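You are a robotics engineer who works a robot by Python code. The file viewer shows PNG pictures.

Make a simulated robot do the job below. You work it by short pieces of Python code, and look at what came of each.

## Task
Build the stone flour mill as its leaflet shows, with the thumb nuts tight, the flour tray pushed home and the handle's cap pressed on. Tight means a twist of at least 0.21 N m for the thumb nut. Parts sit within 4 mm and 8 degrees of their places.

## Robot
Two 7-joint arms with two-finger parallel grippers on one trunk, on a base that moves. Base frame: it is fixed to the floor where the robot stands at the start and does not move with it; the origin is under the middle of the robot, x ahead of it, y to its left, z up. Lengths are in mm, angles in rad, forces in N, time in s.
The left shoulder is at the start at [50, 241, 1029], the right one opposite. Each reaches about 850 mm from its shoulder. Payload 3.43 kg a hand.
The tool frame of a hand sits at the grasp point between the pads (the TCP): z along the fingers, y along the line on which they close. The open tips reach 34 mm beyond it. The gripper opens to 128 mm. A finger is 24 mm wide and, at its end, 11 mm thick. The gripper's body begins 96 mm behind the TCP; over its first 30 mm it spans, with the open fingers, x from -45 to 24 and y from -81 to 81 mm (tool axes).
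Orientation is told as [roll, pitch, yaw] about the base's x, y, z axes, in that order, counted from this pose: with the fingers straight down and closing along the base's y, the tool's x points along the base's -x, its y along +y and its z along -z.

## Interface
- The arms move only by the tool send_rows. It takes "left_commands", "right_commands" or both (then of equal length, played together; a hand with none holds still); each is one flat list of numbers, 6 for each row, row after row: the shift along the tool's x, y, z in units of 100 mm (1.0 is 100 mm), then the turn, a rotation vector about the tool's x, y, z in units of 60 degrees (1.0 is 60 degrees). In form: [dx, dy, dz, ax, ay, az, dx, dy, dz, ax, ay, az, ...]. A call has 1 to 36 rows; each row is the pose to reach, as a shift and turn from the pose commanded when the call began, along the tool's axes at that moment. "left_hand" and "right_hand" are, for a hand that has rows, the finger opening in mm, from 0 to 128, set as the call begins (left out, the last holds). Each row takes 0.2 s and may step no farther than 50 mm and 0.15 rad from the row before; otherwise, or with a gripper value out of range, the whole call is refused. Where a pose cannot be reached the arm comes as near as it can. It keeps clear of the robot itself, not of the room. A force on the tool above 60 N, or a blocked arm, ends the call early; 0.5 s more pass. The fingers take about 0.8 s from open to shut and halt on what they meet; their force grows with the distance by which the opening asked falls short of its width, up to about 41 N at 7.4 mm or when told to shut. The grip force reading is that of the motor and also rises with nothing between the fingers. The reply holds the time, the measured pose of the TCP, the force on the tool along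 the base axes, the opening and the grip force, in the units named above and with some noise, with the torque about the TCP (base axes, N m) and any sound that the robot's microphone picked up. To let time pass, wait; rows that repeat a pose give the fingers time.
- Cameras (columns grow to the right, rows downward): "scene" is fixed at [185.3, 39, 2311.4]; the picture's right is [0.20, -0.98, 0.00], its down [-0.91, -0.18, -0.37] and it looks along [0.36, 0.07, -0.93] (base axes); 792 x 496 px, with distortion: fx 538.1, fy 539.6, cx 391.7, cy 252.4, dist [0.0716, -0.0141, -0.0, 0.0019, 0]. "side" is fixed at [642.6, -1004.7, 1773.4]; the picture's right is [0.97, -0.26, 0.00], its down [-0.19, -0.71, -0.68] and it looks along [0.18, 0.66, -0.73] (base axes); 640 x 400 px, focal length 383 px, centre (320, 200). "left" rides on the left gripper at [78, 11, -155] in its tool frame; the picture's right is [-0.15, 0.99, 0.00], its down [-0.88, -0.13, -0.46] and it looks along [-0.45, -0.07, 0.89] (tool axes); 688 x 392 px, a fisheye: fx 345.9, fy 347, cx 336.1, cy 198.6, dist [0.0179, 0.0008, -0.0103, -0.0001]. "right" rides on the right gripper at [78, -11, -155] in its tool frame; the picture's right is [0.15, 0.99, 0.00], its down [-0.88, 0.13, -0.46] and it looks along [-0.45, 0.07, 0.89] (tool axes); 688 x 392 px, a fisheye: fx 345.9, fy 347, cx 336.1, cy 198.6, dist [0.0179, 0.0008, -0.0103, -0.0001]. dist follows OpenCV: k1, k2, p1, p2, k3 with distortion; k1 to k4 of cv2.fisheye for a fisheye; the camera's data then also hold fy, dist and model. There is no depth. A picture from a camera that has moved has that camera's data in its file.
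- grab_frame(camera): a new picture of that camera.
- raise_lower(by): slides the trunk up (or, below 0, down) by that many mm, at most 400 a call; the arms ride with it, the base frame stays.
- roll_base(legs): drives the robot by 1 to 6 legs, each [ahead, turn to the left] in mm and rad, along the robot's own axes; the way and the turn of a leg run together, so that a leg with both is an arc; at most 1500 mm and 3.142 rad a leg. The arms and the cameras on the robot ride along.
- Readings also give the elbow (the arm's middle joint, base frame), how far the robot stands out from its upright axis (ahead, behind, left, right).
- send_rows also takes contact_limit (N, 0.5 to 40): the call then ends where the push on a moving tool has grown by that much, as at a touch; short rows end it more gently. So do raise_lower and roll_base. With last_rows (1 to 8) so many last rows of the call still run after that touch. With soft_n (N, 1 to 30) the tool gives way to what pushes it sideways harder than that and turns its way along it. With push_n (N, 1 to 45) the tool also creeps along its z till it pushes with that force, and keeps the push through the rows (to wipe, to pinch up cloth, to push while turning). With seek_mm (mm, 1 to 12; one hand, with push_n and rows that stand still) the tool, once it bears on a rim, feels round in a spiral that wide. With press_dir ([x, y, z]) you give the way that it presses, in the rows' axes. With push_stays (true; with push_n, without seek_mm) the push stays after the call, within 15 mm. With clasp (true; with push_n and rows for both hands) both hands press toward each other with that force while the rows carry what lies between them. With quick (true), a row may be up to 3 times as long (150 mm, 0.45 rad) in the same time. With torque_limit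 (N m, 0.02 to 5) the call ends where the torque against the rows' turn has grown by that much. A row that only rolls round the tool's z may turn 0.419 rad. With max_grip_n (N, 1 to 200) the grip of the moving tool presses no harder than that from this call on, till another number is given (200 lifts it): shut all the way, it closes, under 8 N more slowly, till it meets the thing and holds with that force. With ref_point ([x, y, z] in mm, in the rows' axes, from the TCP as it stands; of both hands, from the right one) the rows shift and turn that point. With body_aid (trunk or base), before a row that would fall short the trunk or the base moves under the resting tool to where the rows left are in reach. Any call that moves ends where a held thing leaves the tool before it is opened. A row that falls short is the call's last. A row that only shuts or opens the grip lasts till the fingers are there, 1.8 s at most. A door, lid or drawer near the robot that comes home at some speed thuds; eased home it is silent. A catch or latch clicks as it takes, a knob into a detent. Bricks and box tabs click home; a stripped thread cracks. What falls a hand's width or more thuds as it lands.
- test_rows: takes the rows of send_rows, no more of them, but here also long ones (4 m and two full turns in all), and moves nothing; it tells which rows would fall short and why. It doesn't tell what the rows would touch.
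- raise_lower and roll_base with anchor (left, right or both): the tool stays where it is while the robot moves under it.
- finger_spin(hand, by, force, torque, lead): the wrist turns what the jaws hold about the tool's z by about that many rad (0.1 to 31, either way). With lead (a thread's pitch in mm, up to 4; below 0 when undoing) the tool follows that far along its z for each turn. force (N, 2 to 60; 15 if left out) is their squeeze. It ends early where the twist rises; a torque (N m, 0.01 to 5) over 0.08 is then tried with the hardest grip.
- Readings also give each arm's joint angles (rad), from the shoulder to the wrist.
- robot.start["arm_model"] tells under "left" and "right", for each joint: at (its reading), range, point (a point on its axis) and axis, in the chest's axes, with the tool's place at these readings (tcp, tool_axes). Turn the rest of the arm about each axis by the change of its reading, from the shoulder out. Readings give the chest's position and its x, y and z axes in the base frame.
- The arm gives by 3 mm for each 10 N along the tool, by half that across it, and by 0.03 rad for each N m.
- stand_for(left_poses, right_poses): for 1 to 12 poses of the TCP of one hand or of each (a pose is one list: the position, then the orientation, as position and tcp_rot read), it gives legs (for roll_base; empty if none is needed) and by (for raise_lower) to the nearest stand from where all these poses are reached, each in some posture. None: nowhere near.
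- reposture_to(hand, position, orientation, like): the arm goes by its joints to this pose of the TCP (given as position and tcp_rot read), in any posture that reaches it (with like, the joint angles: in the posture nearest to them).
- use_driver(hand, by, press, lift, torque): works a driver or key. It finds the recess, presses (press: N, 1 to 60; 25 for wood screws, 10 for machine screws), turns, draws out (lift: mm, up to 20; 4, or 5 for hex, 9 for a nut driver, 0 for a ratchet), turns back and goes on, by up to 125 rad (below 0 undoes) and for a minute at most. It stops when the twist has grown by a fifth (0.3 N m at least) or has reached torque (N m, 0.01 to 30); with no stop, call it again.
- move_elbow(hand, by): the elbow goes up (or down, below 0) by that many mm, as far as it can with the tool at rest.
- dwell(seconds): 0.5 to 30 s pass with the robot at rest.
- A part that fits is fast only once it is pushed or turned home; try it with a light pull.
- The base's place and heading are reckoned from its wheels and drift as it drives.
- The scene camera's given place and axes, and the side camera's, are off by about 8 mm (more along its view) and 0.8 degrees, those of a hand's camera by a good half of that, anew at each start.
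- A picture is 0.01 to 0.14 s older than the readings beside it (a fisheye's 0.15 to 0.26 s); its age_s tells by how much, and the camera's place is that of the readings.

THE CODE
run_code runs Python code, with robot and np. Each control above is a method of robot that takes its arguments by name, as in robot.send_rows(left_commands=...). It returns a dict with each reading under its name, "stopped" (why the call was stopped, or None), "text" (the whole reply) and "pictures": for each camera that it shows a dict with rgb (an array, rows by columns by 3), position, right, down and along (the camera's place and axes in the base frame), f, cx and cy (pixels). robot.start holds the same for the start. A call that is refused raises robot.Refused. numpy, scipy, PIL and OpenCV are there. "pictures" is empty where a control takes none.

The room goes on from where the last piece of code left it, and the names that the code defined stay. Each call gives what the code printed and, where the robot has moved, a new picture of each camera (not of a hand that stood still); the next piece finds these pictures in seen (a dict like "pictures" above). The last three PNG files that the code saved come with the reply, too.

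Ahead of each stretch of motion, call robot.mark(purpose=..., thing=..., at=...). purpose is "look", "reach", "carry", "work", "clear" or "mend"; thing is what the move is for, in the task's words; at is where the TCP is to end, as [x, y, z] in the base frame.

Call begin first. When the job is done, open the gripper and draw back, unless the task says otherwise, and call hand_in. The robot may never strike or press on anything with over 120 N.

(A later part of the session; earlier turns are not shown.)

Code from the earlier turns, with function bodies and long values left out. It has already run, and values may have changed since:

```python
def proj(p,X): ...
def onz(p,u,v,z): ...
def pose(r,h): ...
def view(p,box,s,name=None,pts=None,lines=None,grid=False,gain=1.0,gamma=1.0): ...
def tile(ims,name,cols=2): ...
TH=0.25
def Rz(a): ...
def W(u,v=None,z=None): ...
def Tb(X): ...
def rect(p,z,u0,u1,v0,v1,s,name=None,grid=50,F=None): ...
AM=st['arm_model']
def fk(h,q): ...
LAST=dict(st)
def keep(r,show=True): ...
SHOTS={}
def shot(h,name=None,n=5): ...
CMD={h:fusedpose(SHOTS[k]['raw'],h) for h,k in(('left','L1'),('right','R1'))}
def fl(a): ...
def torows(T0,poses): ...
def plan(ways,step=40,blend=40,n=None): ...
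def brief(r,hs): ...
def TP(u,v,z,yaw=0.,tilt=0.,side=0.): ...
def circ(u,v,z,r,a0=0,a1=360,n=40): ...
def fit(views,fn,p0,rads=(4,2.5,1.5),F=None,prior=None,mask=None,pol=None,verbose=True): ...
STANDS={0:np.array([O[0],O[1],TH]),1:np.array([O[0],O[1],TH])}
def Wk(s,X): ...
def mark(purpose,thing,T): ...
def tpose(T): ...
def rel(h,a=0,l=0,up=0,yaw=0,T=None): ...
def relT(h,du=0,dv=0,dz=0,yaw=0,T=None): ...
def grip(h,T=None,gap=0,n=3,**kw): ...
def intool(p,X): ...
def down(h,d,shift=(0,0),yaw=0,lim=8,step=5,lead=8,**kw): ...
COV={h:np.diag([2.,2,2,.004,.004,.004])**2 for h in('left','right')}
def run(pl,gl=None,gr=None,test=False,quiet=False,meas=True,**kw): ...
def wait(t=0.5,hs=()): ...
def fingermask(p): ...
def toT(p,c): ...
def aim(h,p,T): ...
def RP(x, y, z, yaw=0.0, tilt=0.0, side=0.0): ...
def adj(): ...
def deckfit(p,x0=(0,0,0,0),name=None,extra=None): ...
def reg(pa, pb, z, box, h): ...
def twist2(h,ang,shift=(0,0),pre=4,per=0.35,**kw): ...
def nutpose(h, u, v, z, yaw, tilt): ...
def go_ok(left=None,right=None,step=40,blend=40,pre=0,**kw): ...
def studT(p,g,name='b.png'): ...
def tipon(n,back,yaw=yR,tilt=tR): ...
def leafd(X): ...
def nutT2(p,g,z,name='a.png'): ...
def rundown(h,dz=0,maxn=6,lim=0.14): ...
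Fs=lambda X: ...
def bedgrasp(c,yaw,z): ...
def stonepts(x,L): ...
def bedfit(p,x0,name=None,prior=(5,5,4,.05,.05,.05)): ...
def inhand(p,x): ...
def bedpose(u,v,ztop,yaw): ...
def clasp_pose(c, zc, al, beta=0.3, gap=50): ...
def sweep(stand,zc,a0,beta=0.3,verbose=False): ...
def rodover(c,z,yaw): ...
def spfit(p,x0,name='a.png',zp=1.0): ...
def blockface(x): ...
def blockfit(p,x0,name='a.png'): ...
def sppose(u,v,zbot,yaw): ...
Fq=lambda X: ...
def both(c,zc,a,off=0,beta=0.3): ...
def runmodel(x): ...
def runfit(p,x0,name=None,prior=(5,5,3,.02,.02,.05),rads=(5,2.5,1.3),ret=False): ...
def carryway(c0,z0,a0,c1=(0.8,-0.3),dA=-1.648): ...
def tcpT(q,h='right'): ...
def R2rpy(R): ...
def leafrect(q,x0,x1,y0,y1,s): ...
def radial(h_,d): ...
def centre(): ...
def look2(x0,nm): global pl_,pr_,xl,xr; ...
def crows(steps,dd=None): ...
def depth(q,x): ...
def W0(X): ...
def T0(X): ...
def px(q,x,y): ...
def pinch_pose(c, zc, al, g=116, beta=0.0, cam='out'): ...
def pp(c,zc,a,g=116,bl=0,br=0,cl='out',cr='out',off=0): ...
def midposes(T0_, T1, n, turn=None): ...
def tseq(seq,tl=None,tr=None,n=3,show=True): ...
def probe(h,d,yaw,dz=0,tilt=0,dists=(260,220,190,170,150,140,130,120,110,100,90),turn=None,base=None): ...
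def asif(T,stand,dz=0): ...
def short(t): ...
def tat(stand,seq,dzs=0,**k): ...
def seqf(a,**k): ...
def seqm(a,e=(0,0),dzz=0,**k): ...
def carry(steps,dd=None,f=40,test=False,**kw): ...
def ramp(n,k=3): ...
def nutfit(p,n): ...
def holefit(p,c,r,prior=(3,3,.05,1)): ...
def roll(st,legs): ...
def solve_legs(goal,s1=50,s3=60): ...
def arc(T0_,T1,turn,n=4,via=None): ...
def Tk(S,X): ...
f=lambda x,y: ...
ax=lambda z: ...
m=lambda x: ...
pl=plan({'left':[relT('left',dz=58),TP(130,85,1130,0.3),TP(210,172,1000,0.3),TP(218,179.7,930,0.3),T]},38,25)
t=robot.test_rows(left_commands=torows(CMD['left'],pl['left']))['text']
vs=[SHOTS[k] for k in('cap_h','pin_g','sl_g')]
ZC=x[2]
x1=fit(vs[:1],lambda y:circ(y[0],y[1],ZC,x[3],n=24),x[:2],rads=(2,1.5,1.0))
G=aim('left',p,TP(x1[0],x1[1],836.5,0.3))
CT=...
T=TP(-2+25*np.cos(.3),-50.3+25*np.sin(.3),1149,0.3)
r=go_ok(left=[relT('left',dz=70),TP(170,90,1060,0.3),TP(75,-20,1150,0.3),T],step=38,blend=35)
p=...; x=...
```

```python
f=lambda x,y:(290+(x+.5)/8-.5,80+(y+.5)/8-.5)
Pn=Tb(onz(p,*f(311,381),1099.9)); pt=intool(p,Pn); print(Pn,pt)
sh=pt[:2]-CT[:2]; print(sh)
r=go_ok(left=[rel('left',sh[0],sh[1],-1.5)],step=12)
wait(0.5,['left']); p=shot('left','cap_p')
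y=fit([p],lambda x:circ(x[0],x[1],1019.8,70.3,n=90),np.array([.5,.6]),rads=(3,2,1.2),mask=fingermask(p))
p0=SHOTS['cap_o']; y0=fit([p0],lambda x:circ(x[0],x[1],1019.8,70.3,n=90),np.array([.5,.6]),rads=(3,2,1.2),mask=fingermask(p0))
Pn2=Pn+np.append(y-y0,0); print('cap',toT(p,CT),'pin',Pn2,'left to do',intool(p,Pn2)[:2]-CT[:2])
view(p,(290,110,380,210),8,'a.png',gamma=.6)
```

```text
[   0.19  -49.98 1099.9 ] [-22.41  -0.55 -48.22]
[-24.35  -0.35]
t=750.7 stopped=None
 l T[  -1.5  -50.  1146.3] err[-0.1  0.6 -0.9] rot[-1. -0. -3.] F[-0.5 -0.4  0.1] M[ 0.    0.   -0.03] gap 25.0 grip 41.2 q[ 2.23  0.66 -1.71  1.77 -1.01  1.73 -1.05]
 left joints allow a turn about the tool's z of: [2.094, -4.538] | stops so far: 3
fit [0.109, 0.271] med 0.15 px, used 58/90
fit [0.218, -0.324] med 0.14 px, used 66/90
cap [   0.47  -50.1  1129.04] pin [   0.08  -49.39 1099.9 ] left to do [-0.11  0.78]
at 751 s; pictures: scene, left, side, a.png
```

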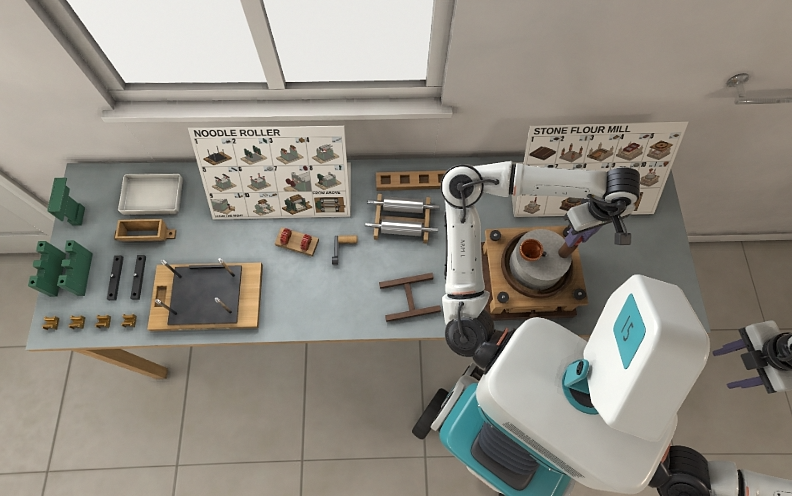

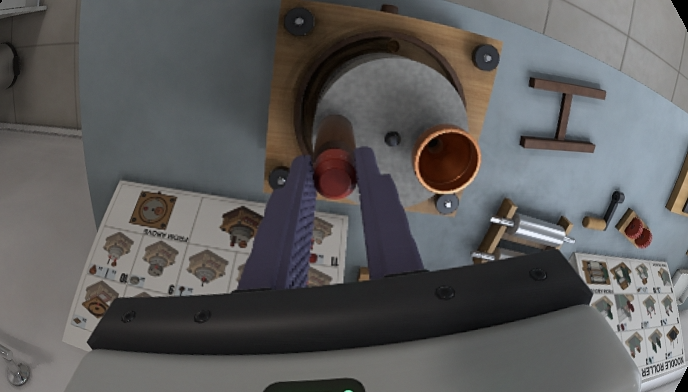

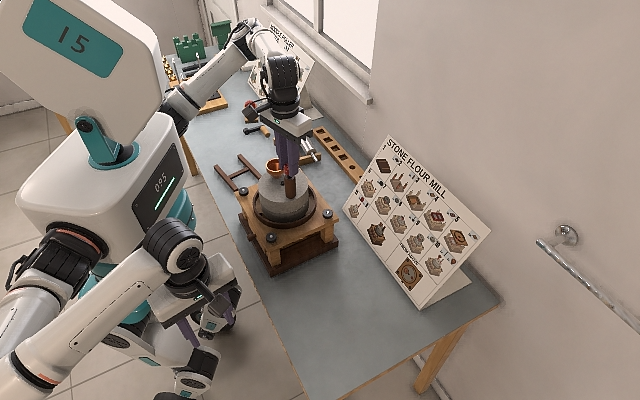

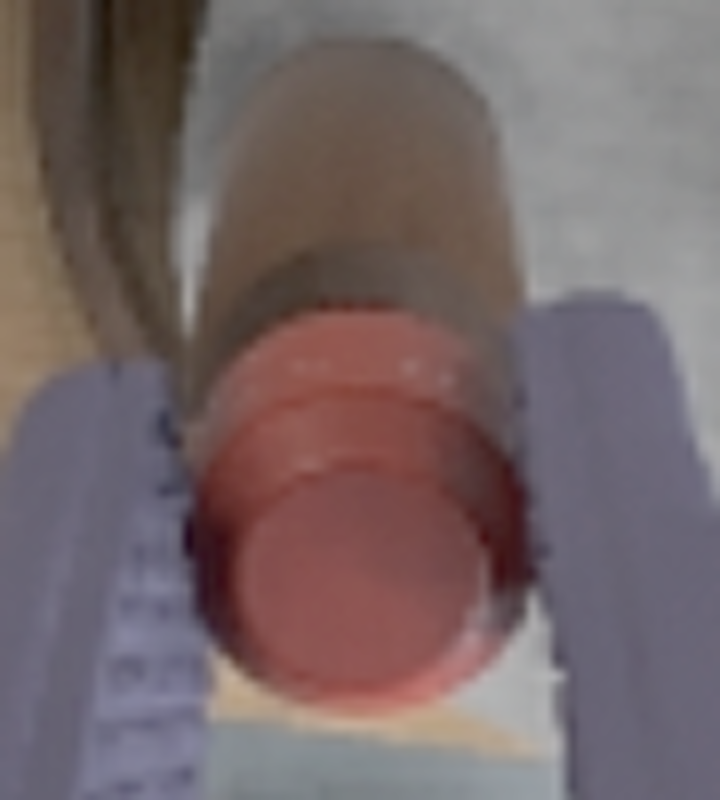

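```python
r=down('left',20,shift=(-0.1,0.5),lim=4,step=2,lead=2)
print(r['text'][-400:])
```

```text
t=754.1 stopped=stopped in row 12 (left hand): the force on the tool changed by as much as was asked; the commanded pose now lies on the row's line, as far along as the tool got
 l T[  -1.3  -50.9 1133.1] err[ 0.3 -0.8  0. ] rot[ 0.  2. -3.] F[0.3 0.6 0.4] M[-0.01  0.01 -0.02] gap 25.0 grip 40.9 q[ 2.21  0.67 -1.72  1.8  -1.03  1.71 -1.04]
 left joints allow a turn about the tool's z of: [2.094, -4.538] | stops so far: 3 | stopped in row 12 (left hand): the force on the tool changed by as much as was asked; the commanded pose now lies on the row's line, as far along as the tool got
340.0, 61.0]
robot x, y, heading: [345.5, -290.2, -0.375]
stands out: [465.0, 280.0, 482.0, 569.0]
chest position: [343.7, -286.3, 1169.0]
chest axes: [[0.9297, -0.3683, 0.0001], [0.3683, 0.9297, 0.0], [-0.0001, 0.0, 1.0]]
stops so far: 3
stopped in row 12 (left hand): the force on the tool changed by as much as was asked; the commanded pose now lies on the row's line, as far along as the tool got
at 754 s; pictures: scene, left, side
```

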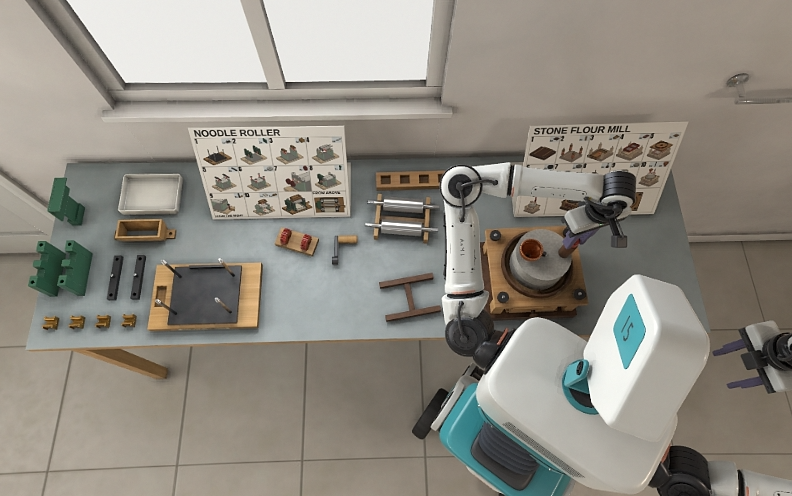

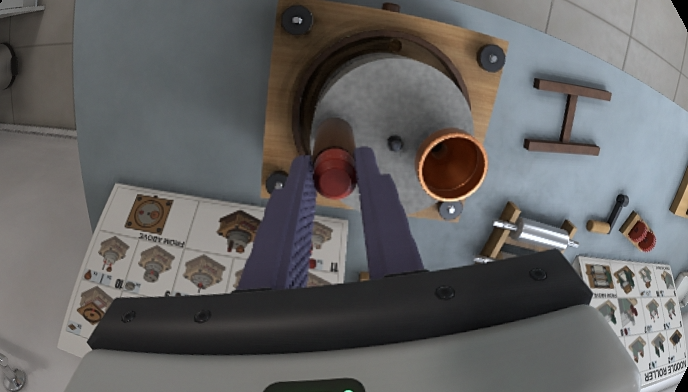

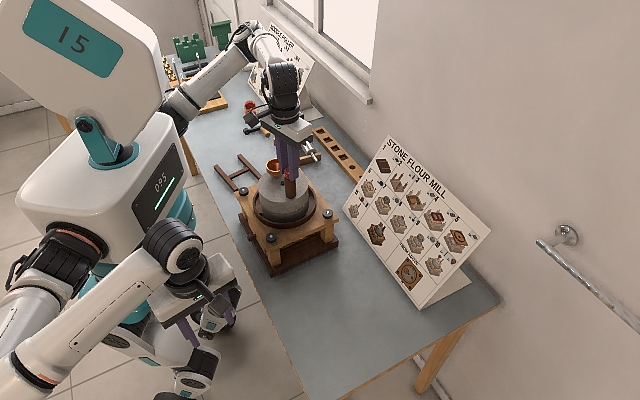

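```python
mark('work',"handle's cap",CMD['left']); T_=CMD['left']
r=run({'left':[CMD['left']]*6},push_n=32)
print(Tb(pose(r,'left')[0]),[(k,r[k]) for k in r if 'heard' in k or 'sound' in k]); print(r['text'][-300:])
p=shot('left','cap_s'); print(toT(p,CT))
view(p,(290,110,380,210),8,'a.png',gamma=.6,lines=[W(l) for l in circ(*toT(p,CT),8.6,n=24)])
```

```text
t=755.5 stopped=None
 l T[  -2.7  -51.7 1126.1] err[-1.1 -1.7 -7. ] rot[-7. -5. -4.] F[ 0.2  1.1 26.9] M[ 0.13  0.05 -0.05] gap 24.7 grip 40.7 q[ 2.19  0.68 -1.72  1.83 -1.05  1.69 -1.03]
 left joints allow a turn about the tool's z of: [2.094, -4.363] | heard: snap | stops so far: 3
[  -2.73  -51.7  1126.1 ] [('heard', 'snap')]
094, -4.363]
trunk travel left (down, up): [-340.0, 61.0]
robot x, y, heading: [345.5, -290.2, -0.375]
stands out: [463.0, 280.0, 483.0, 569.0]
chest position: [342.8, -286.7, 1169.4]
chest axes: [[0.9297, -0.3683, 0.0019], [0.3683, 0.9297, 0.0007], [-0.002, 0.0001, 1.0]]
heard: snap
stops so far: 3
[  -0.03  -50.77 1106.82]
at 756 s; pictures: scene, left, side, a.png
```

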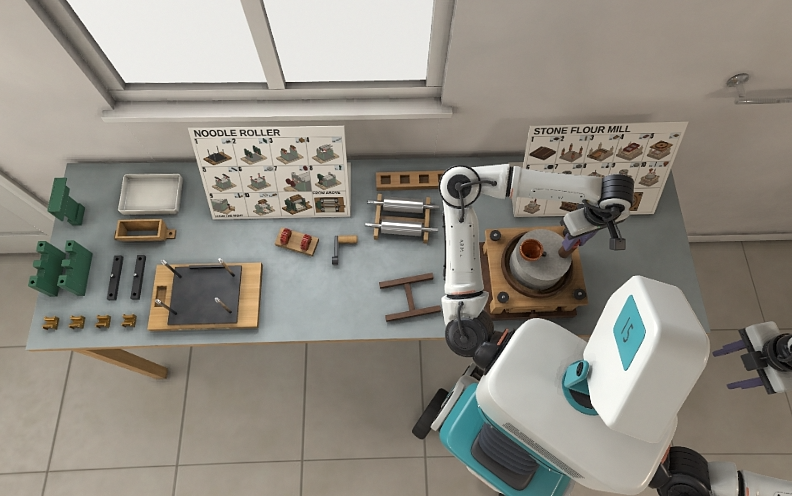

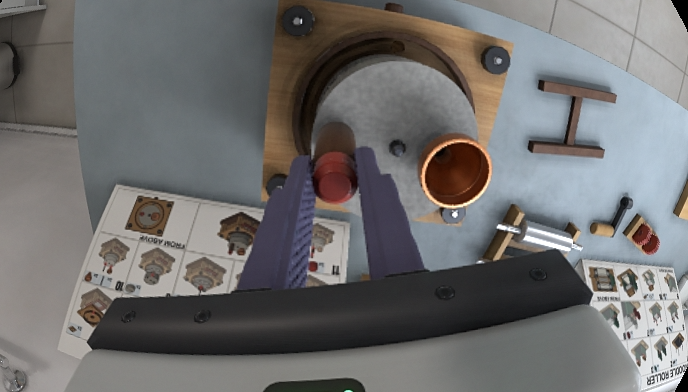

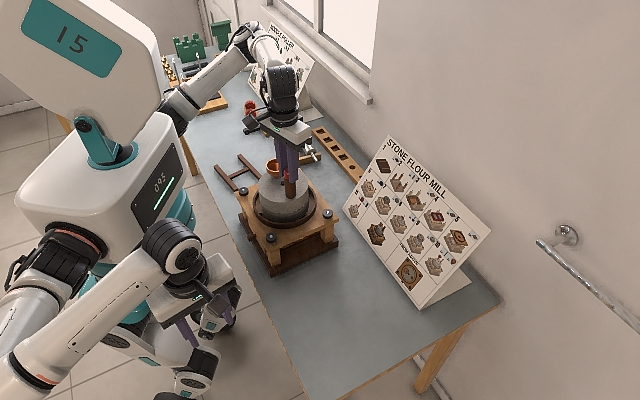

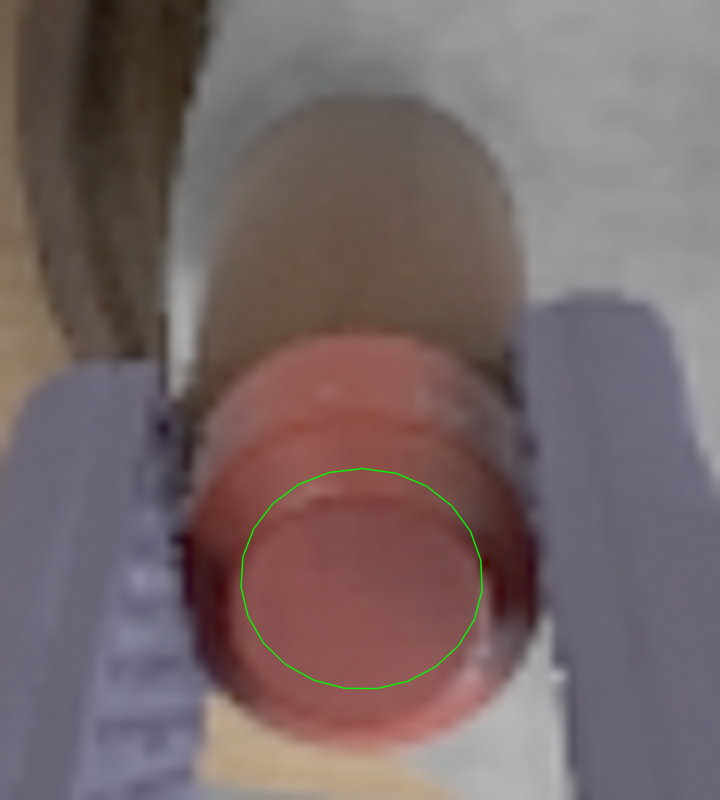

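```python
def rawz(h,dzs,**kw):
    R=CMD[h][1]; rows=[]
    for d in dzs: rows+=fl(R.T@np.array([0,0,d])/100)+[0,0,0]
    r=keep(robot.send_rows(**{h+'_commands':rows},**kw),False)
    print('t',r['time'],r['stopped'],Tb(pose(r,h)[0]),'F',np.array(r[h+'_contact_force'])@Rz(TH),'mean',r.get(h+'_mean force'),'gap',r[h+'_finger_gap'],r.get('heard')); return r
r=rawz('left',[5,10,13,13,13])
```

```text
t 756.6 None [  -0.61  -50.88 1124.7 ] F [-0.58 -1.92 -0.4 ] mean [-0.14, -1.22, 0.09] gap 25.2 None
at 757 s; pictures: scene, side
```

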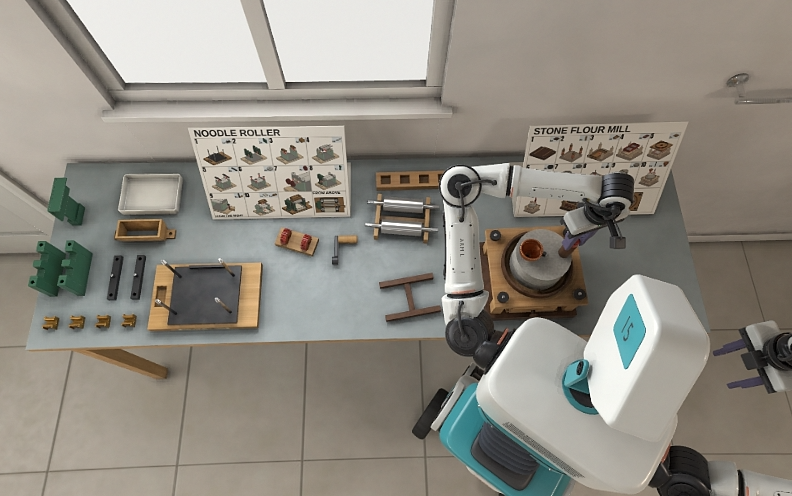

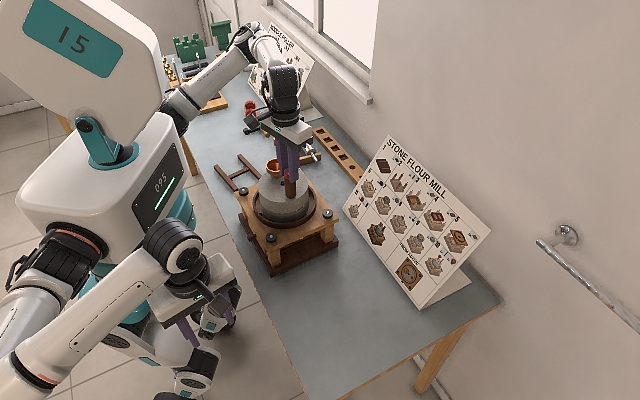

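```python
CMD['left']=pose(LAST,'left'); COV['left']=np.diag([.9,.9,.9,.003,.003,.003])**2
r0=wait(0.6); pa=shot('left','cap_t'); print(Tb(pose(r0,'left')[0]),r0['left_contact_force'],r0.get('left_mean force'))
r=rawz('left',[1,2,3,4,5],contact_limit=4)
r1=wait(1.0); pb=shot('left','cap_u'); print(Tb(pose(r1,'left')[0]),r1['left_contact_force'],r1.get('left_mean force'))
pd=shot('side','d_i'); qq=proj(pd,W0([0,-50,1070]))[0]
tile([view(pa,(290,110,380,210),6,gamma=.6),view(pb,(290,110,380,210),6,gamma=.6),view(pd,(qq[0]-22,qq[1]-28,qq[0]+23,qq[1]+22),12,gamma=.7)],'a.png',3)
```

```text
[  -0.64  -50.66 1124.7 ] [-0.2, -1.4, -0.1] [0.15, -1.64, -0.43]
t 758.5 None [  -1.89  -50.28 1130.1 ] F [-0.43 -0.39 -1.9 ] mean None gap 25.2 None
[  -1.95  -50.47 1130.1 ] [-0.1, -0.3, -0.2] [0.13, -0.85, -0.84]
at 760 s; pictures: scene, left, side, a.png
```

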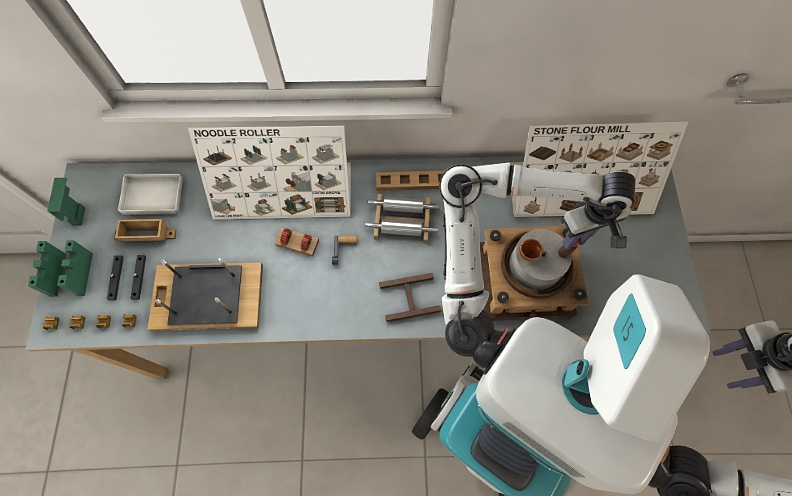

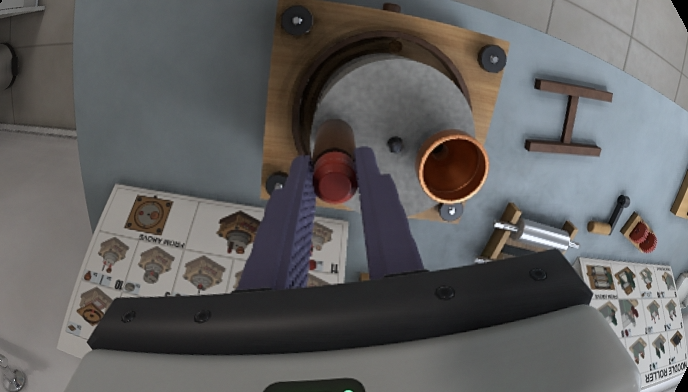

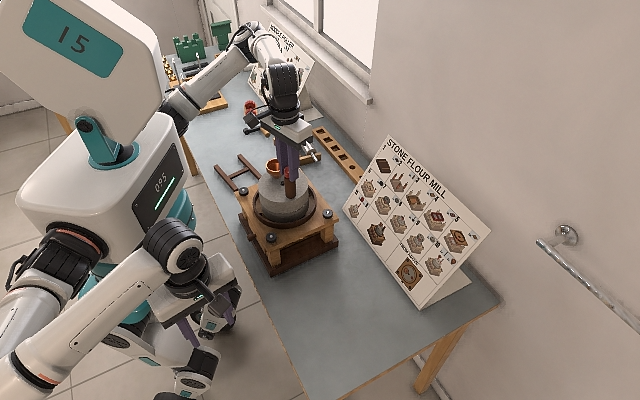

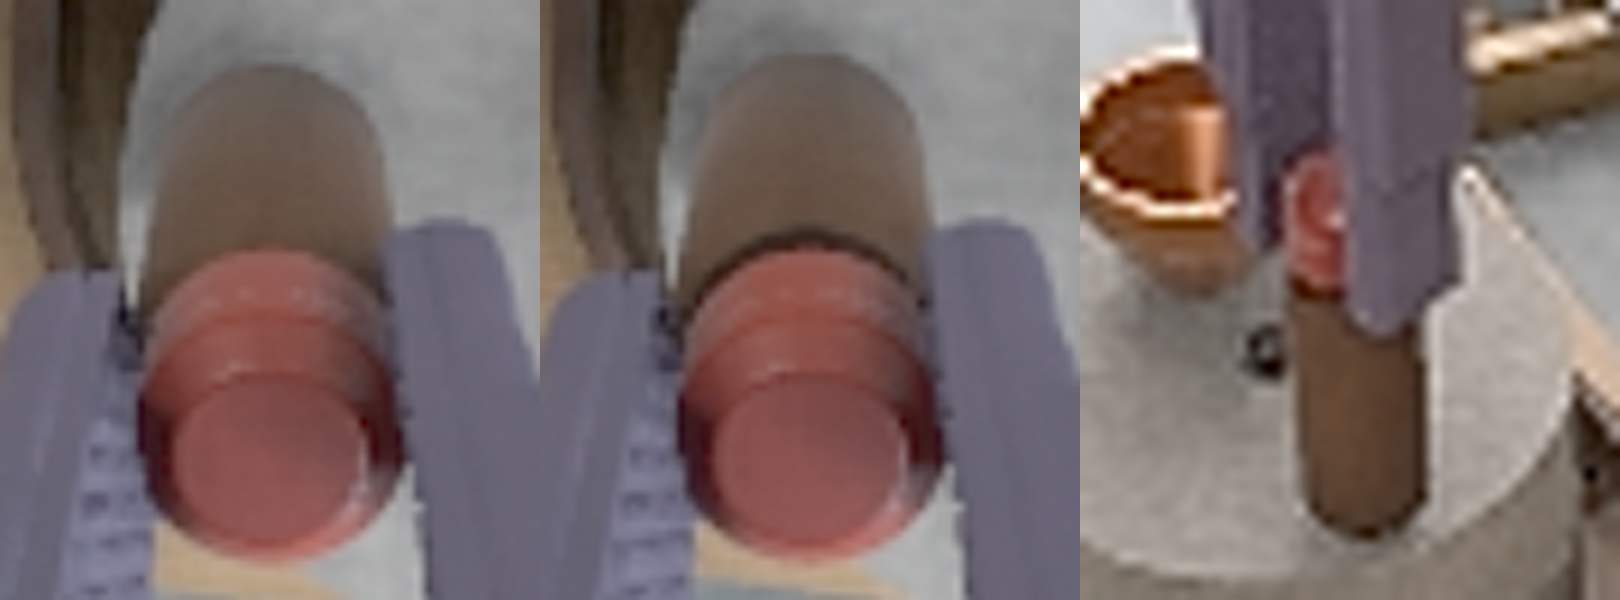

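```python
r=rawz('left',[-1,-2.5,-4,-5.5,-7,-8.5,-10,-11.5],contact_limit=7)
r1=wait(0.5); print(Tb(pose(r1,'left')[0]),r1.get('left_mean force'))
pb=shot('left','cap_v'); CMD['left']=pose(LAST,'left')
tile([view(pa,(290,110,380,210),6,gamma=.6),view(pb,(290,110,380,210),6,gamma=.6)],'a.png',2)
```

```text
t 761.4 stopped in row 7 (left hand): the force on the tool changed by as much as was asked; the commanded pose now lies on the row's line, as far along as the tool got [  -0.96  -49.62 1125.7 ] F [ 0.23 -0.28 -0.2 ] mean None gap 25.2 None
[  -0.96  -49.62 1125.7 ] [0.0, -0.23, 0.24]
at 762 s; pictures: scene, left, side, a.png
```

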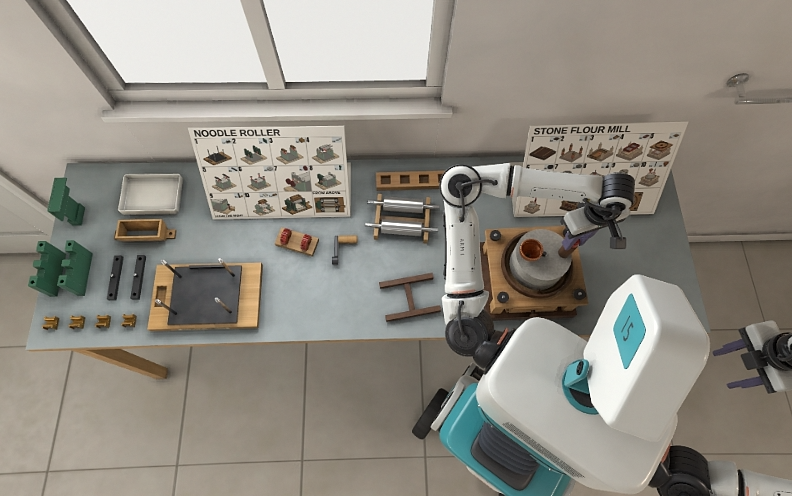

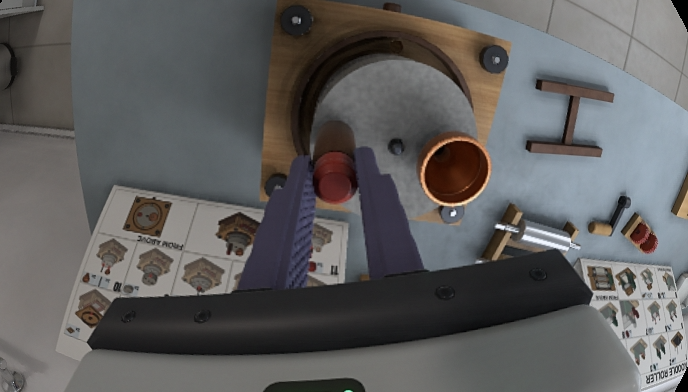

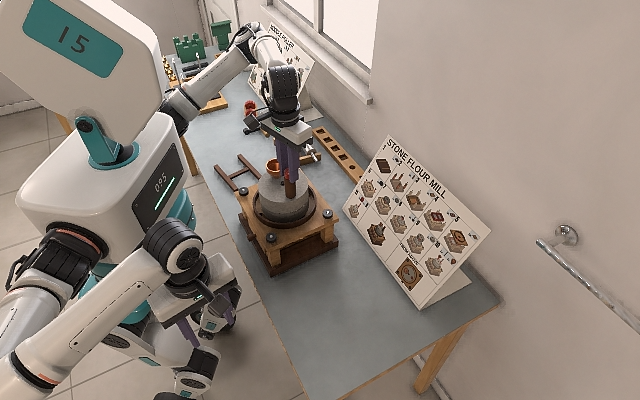

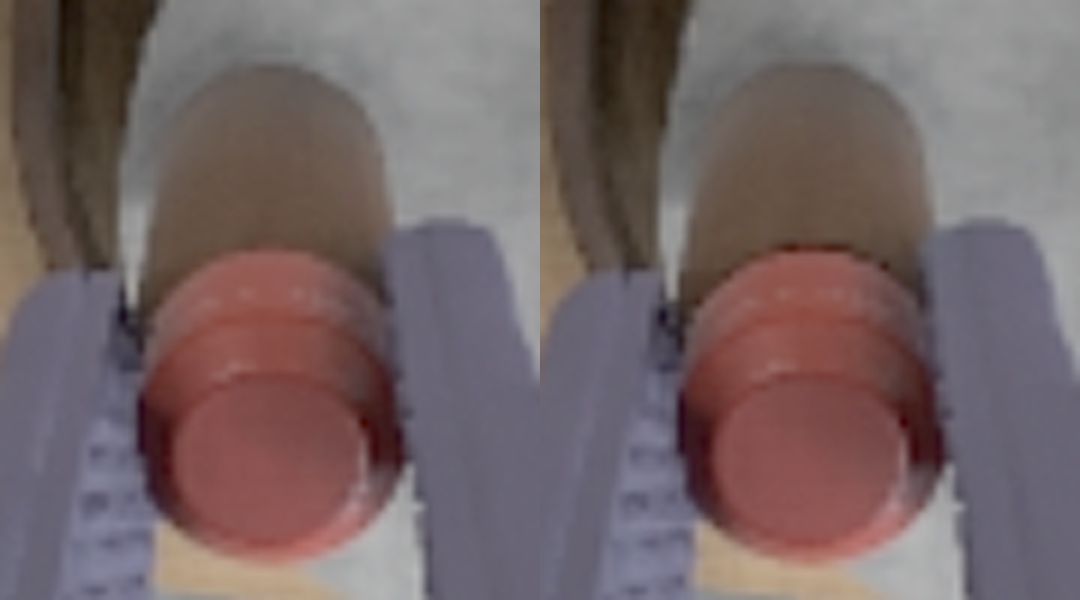

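```python
def pl6(T): return fl(T[0])+fl(R2rpy(T[1]))
for h in('right','left'):
    for yaw in(0.382,0.382+np.pi):
        T=TP(-731,-1134,40,yaw)
        r=robot.stand_for(**{h+'_poses':[pl6(T)]}); print(h,yaw,r['text'][:400])
ims=[]
for k,kk in(('p_4l',13),('p_4r',13),('p_2l',13),('p_hr',13)):
    S=STANDS[kk]; ims.append(rect(SHOTS[k],0,-1900,600,-2300,300,0.3,grid=250,F=lambda X:Wk(S,X)))
tile(ims,'a.png',2)
```

```text
right 0.382 legs: None
by: None
right 3.5235926535897932 legs: None
by: None
left 0.382 legs: None
by: None
left 3.5235926535897932 legs: None
by: None
at 762 s; pictures: scene, side, a.png
```

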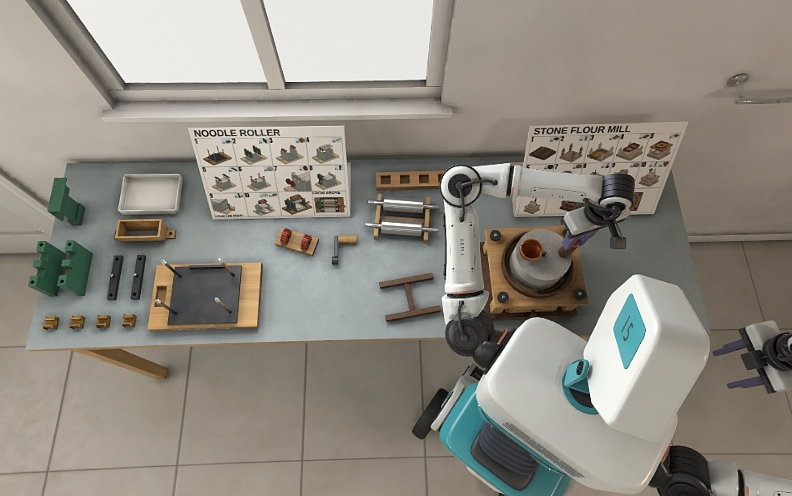

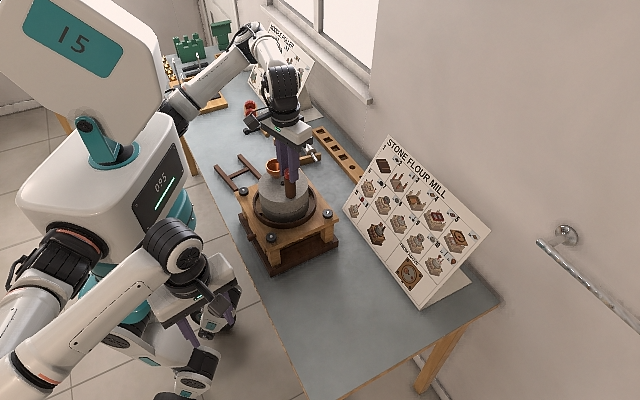

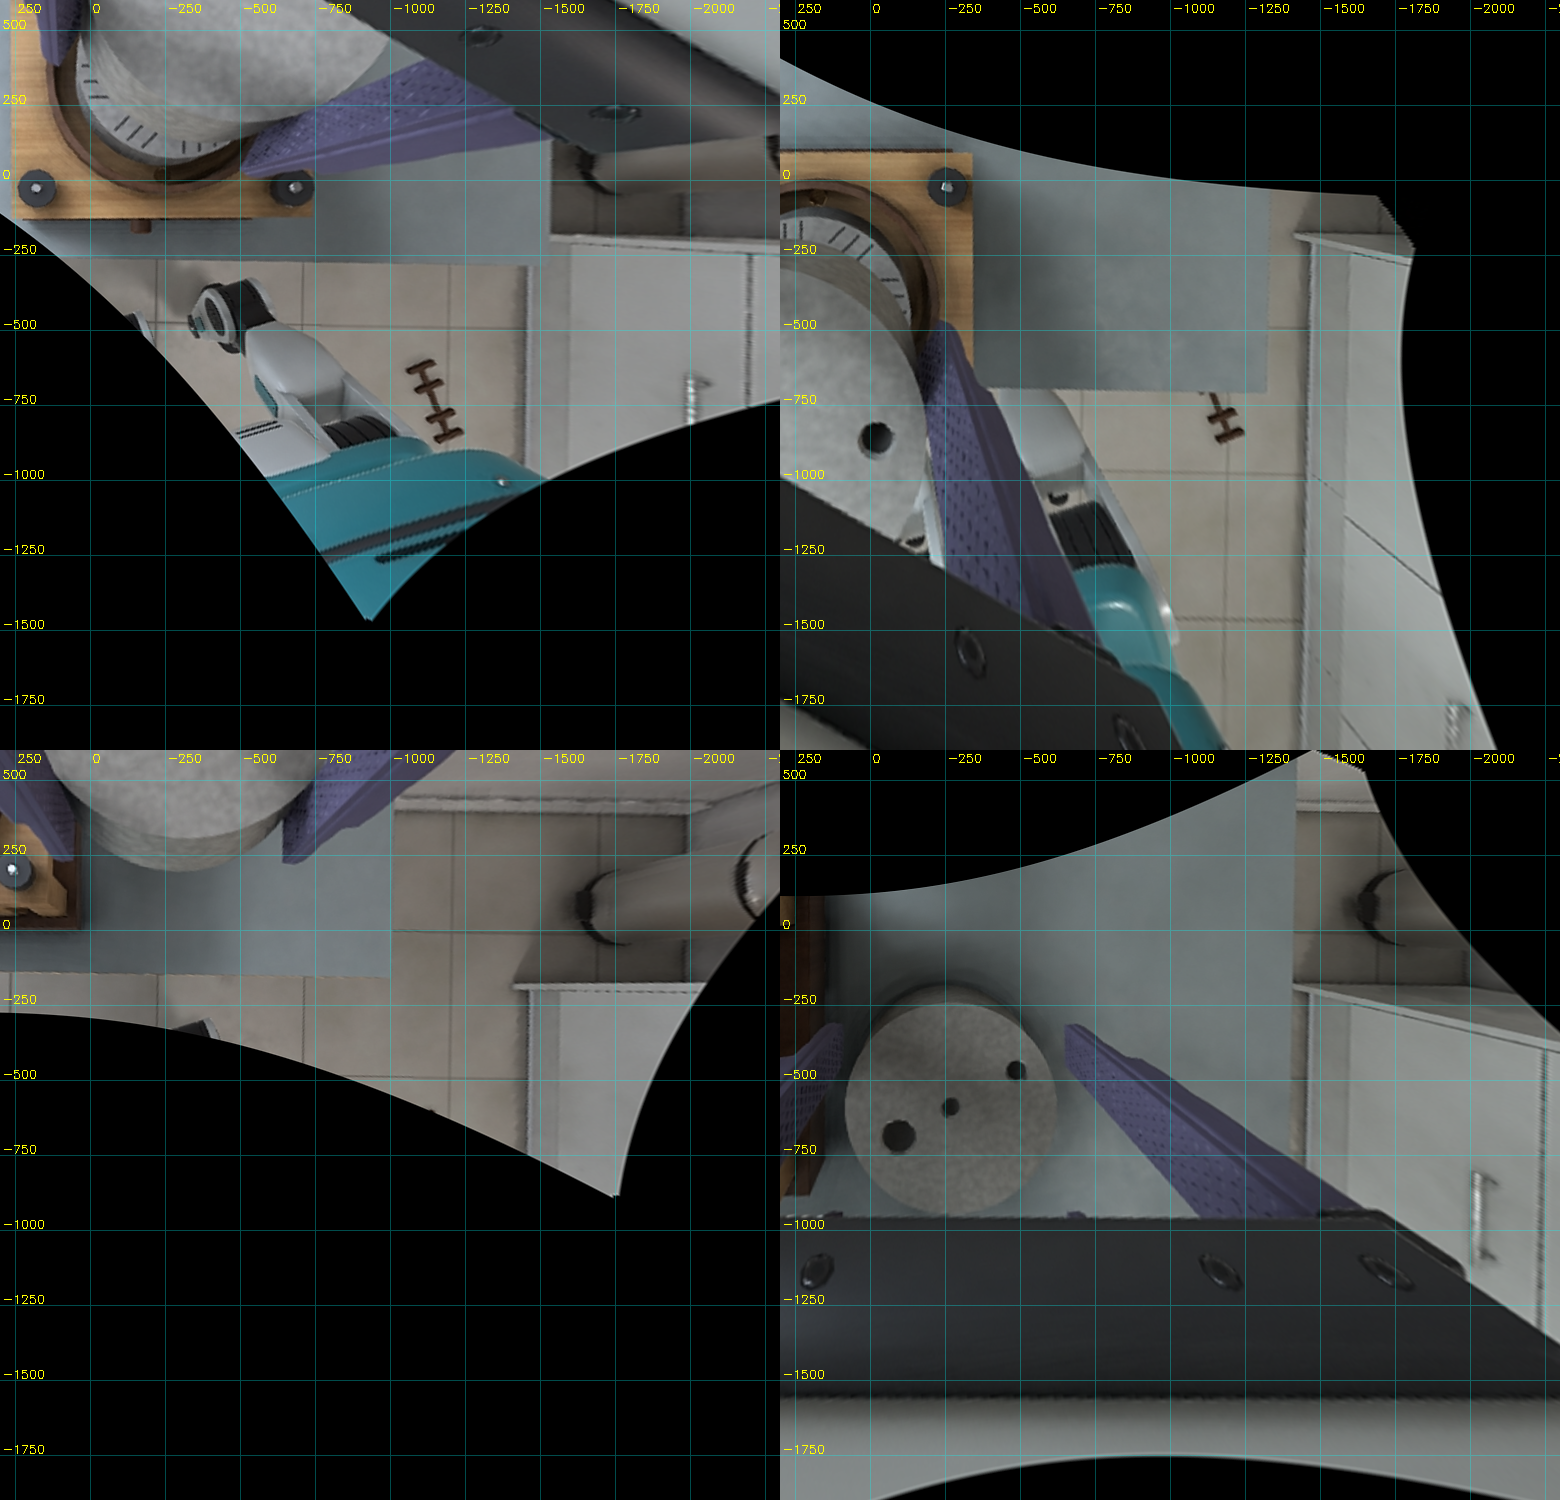

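```python
for z in(40,100,200):
    for x,y,yaw,tilt in((200,-420,np.pi,0),(330,-241,np.pi,0),(50,-480,np.pi/2,0),(400,-241,np.pi,-0.3)):
        T=RP(x,y,z,yaw,tilt)
        r=robot.stand_for(right_poses=[pl6(T)]); print(z,x,y,round(yaw,2),tilt,r['text'].replace('\n',' ')[:200])
print(LAST['chest position'],LAST['trunk travel left (down, up)'],AM['right']['point'])
q=np.array([0,0,0,0.05,0,0,0.]); print(fk('right',q)[0],fk('right',q)[2])
```

```text
40 200 -420 3.14 0 legs: None by: None
40 330 -241 3.14 0 legs: None by: None
40 50 -480 1.57 0 legs: None by: None
40 400 -241 3.14 -0.3 legs: None by: None
100 200 -420 3.14 0 legs: [[0.0, -0.785], [106.1, 0.0], [0.0, 0.785]] by: -300.0
100 330 -241 3.14 0 legs: [[75.0, 0.0], [0.0, 0.524]] by: -300.0
100 50 -480 1.57 0 legs: [[0.0, -1.571], [150.0, 0.0], [0.0, 1.571]] by: -300.0
100 400 -241 3.14 -0.3 legs: [[75.0, 0.0], [0.0, 0.524]] by: -300.0
200 200 -420 3.14 0 legs: [] by: -300.0
200 330 -241 3.14 0 legs: [[0.0, 0.262]] by: -300.0
200 50 -480 1.57 0 legs: [] by: -300.0
200 400 -241 3.14 -0.3 legs: [[0.0, 0.262]] by: -300.0
[344.5, -287.4, 1169.3] [-340.0, 61.0] [[50.0, -176.7, 0.0], [50.0, -241.1, 0.0], [118.2, -293.3, 35.6], [285.3, -398.9, 127.5], [335.3, -330.1, 176.2], [409.9, -161.2, 262.9], [409.9, -161.2, 207.9]]
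[  76.88 -241.1  -846.3 ] [[  50.   -176.7     0.  ]
 [  50.   -241.1     0.  ]
 [  50.01 -241.13  -92.97]
 [  70.05 -241.11 -310.04]
 [  54.91 -241.1  -406.86]
 [  65.08 -241.06 -610.59]
 [  67.82 -241.07 -665.53]]
at 762 s; pictures: scene, side
```

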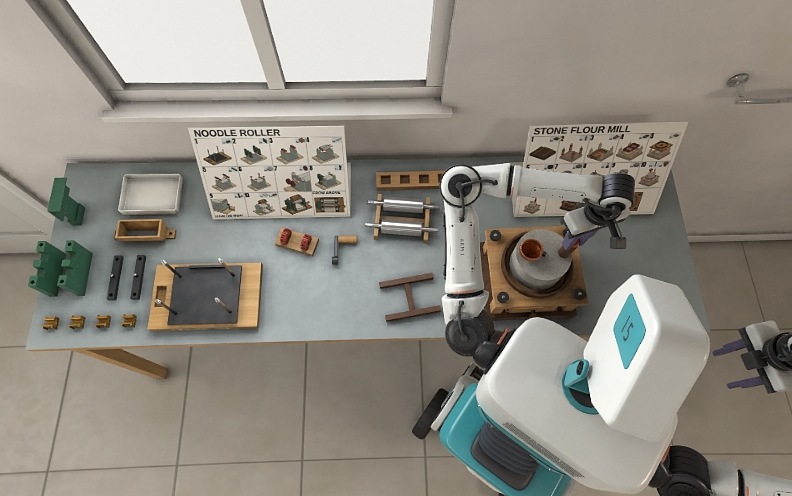

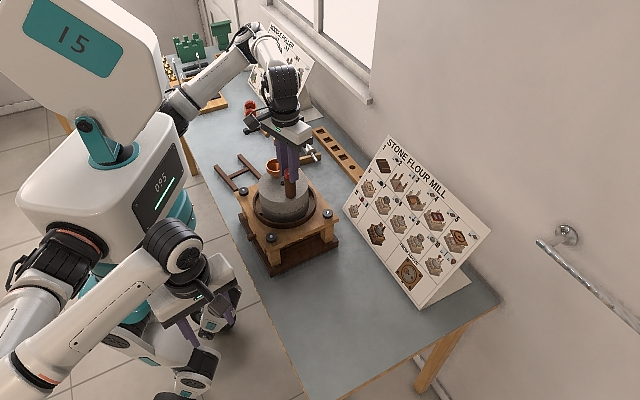

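```python
Lt=RP(335,170,1172,0.97)
mark('clear',"handle's cap",Lt)
r=go_ok(left=[relT('left',dz=48),Lt],step=25,blend=15,pre=2,gl=50)
r1=wait(1.0,['left']); print('empty hand mean force',r1.get('left_mean force'))
pl_=shot('left','fin_l'); pr_=shot('right','room_r')
view(pl_,(170,60,520,300),4,'a.png',gamma=.8)
rect(pr_,0,-2400,300,-1900,1100,0.4,'b.png',grid=250)
```

```text
t=764.5 stopped=None
 l T[ -41.7   -5.8 1172.2] err[ 0.7 -0.9  0.2] rot[-1. -4. -2.] F[-0.8  0.5 -0.5] M[-0.03 -0.01  0.01] gap 49.9 grip 0.1 q[ 2.31  0.75 -1.63  1.93 -0.9   1.79 -0.93]
 left joints allow a turn about the tool's z of: [2.094, -4.363] | stops so far: 3
empty hand mean force [0.01, -0.12, -0.18]
at 765 s; pictures: scene, left, side, a.png, b.png
```

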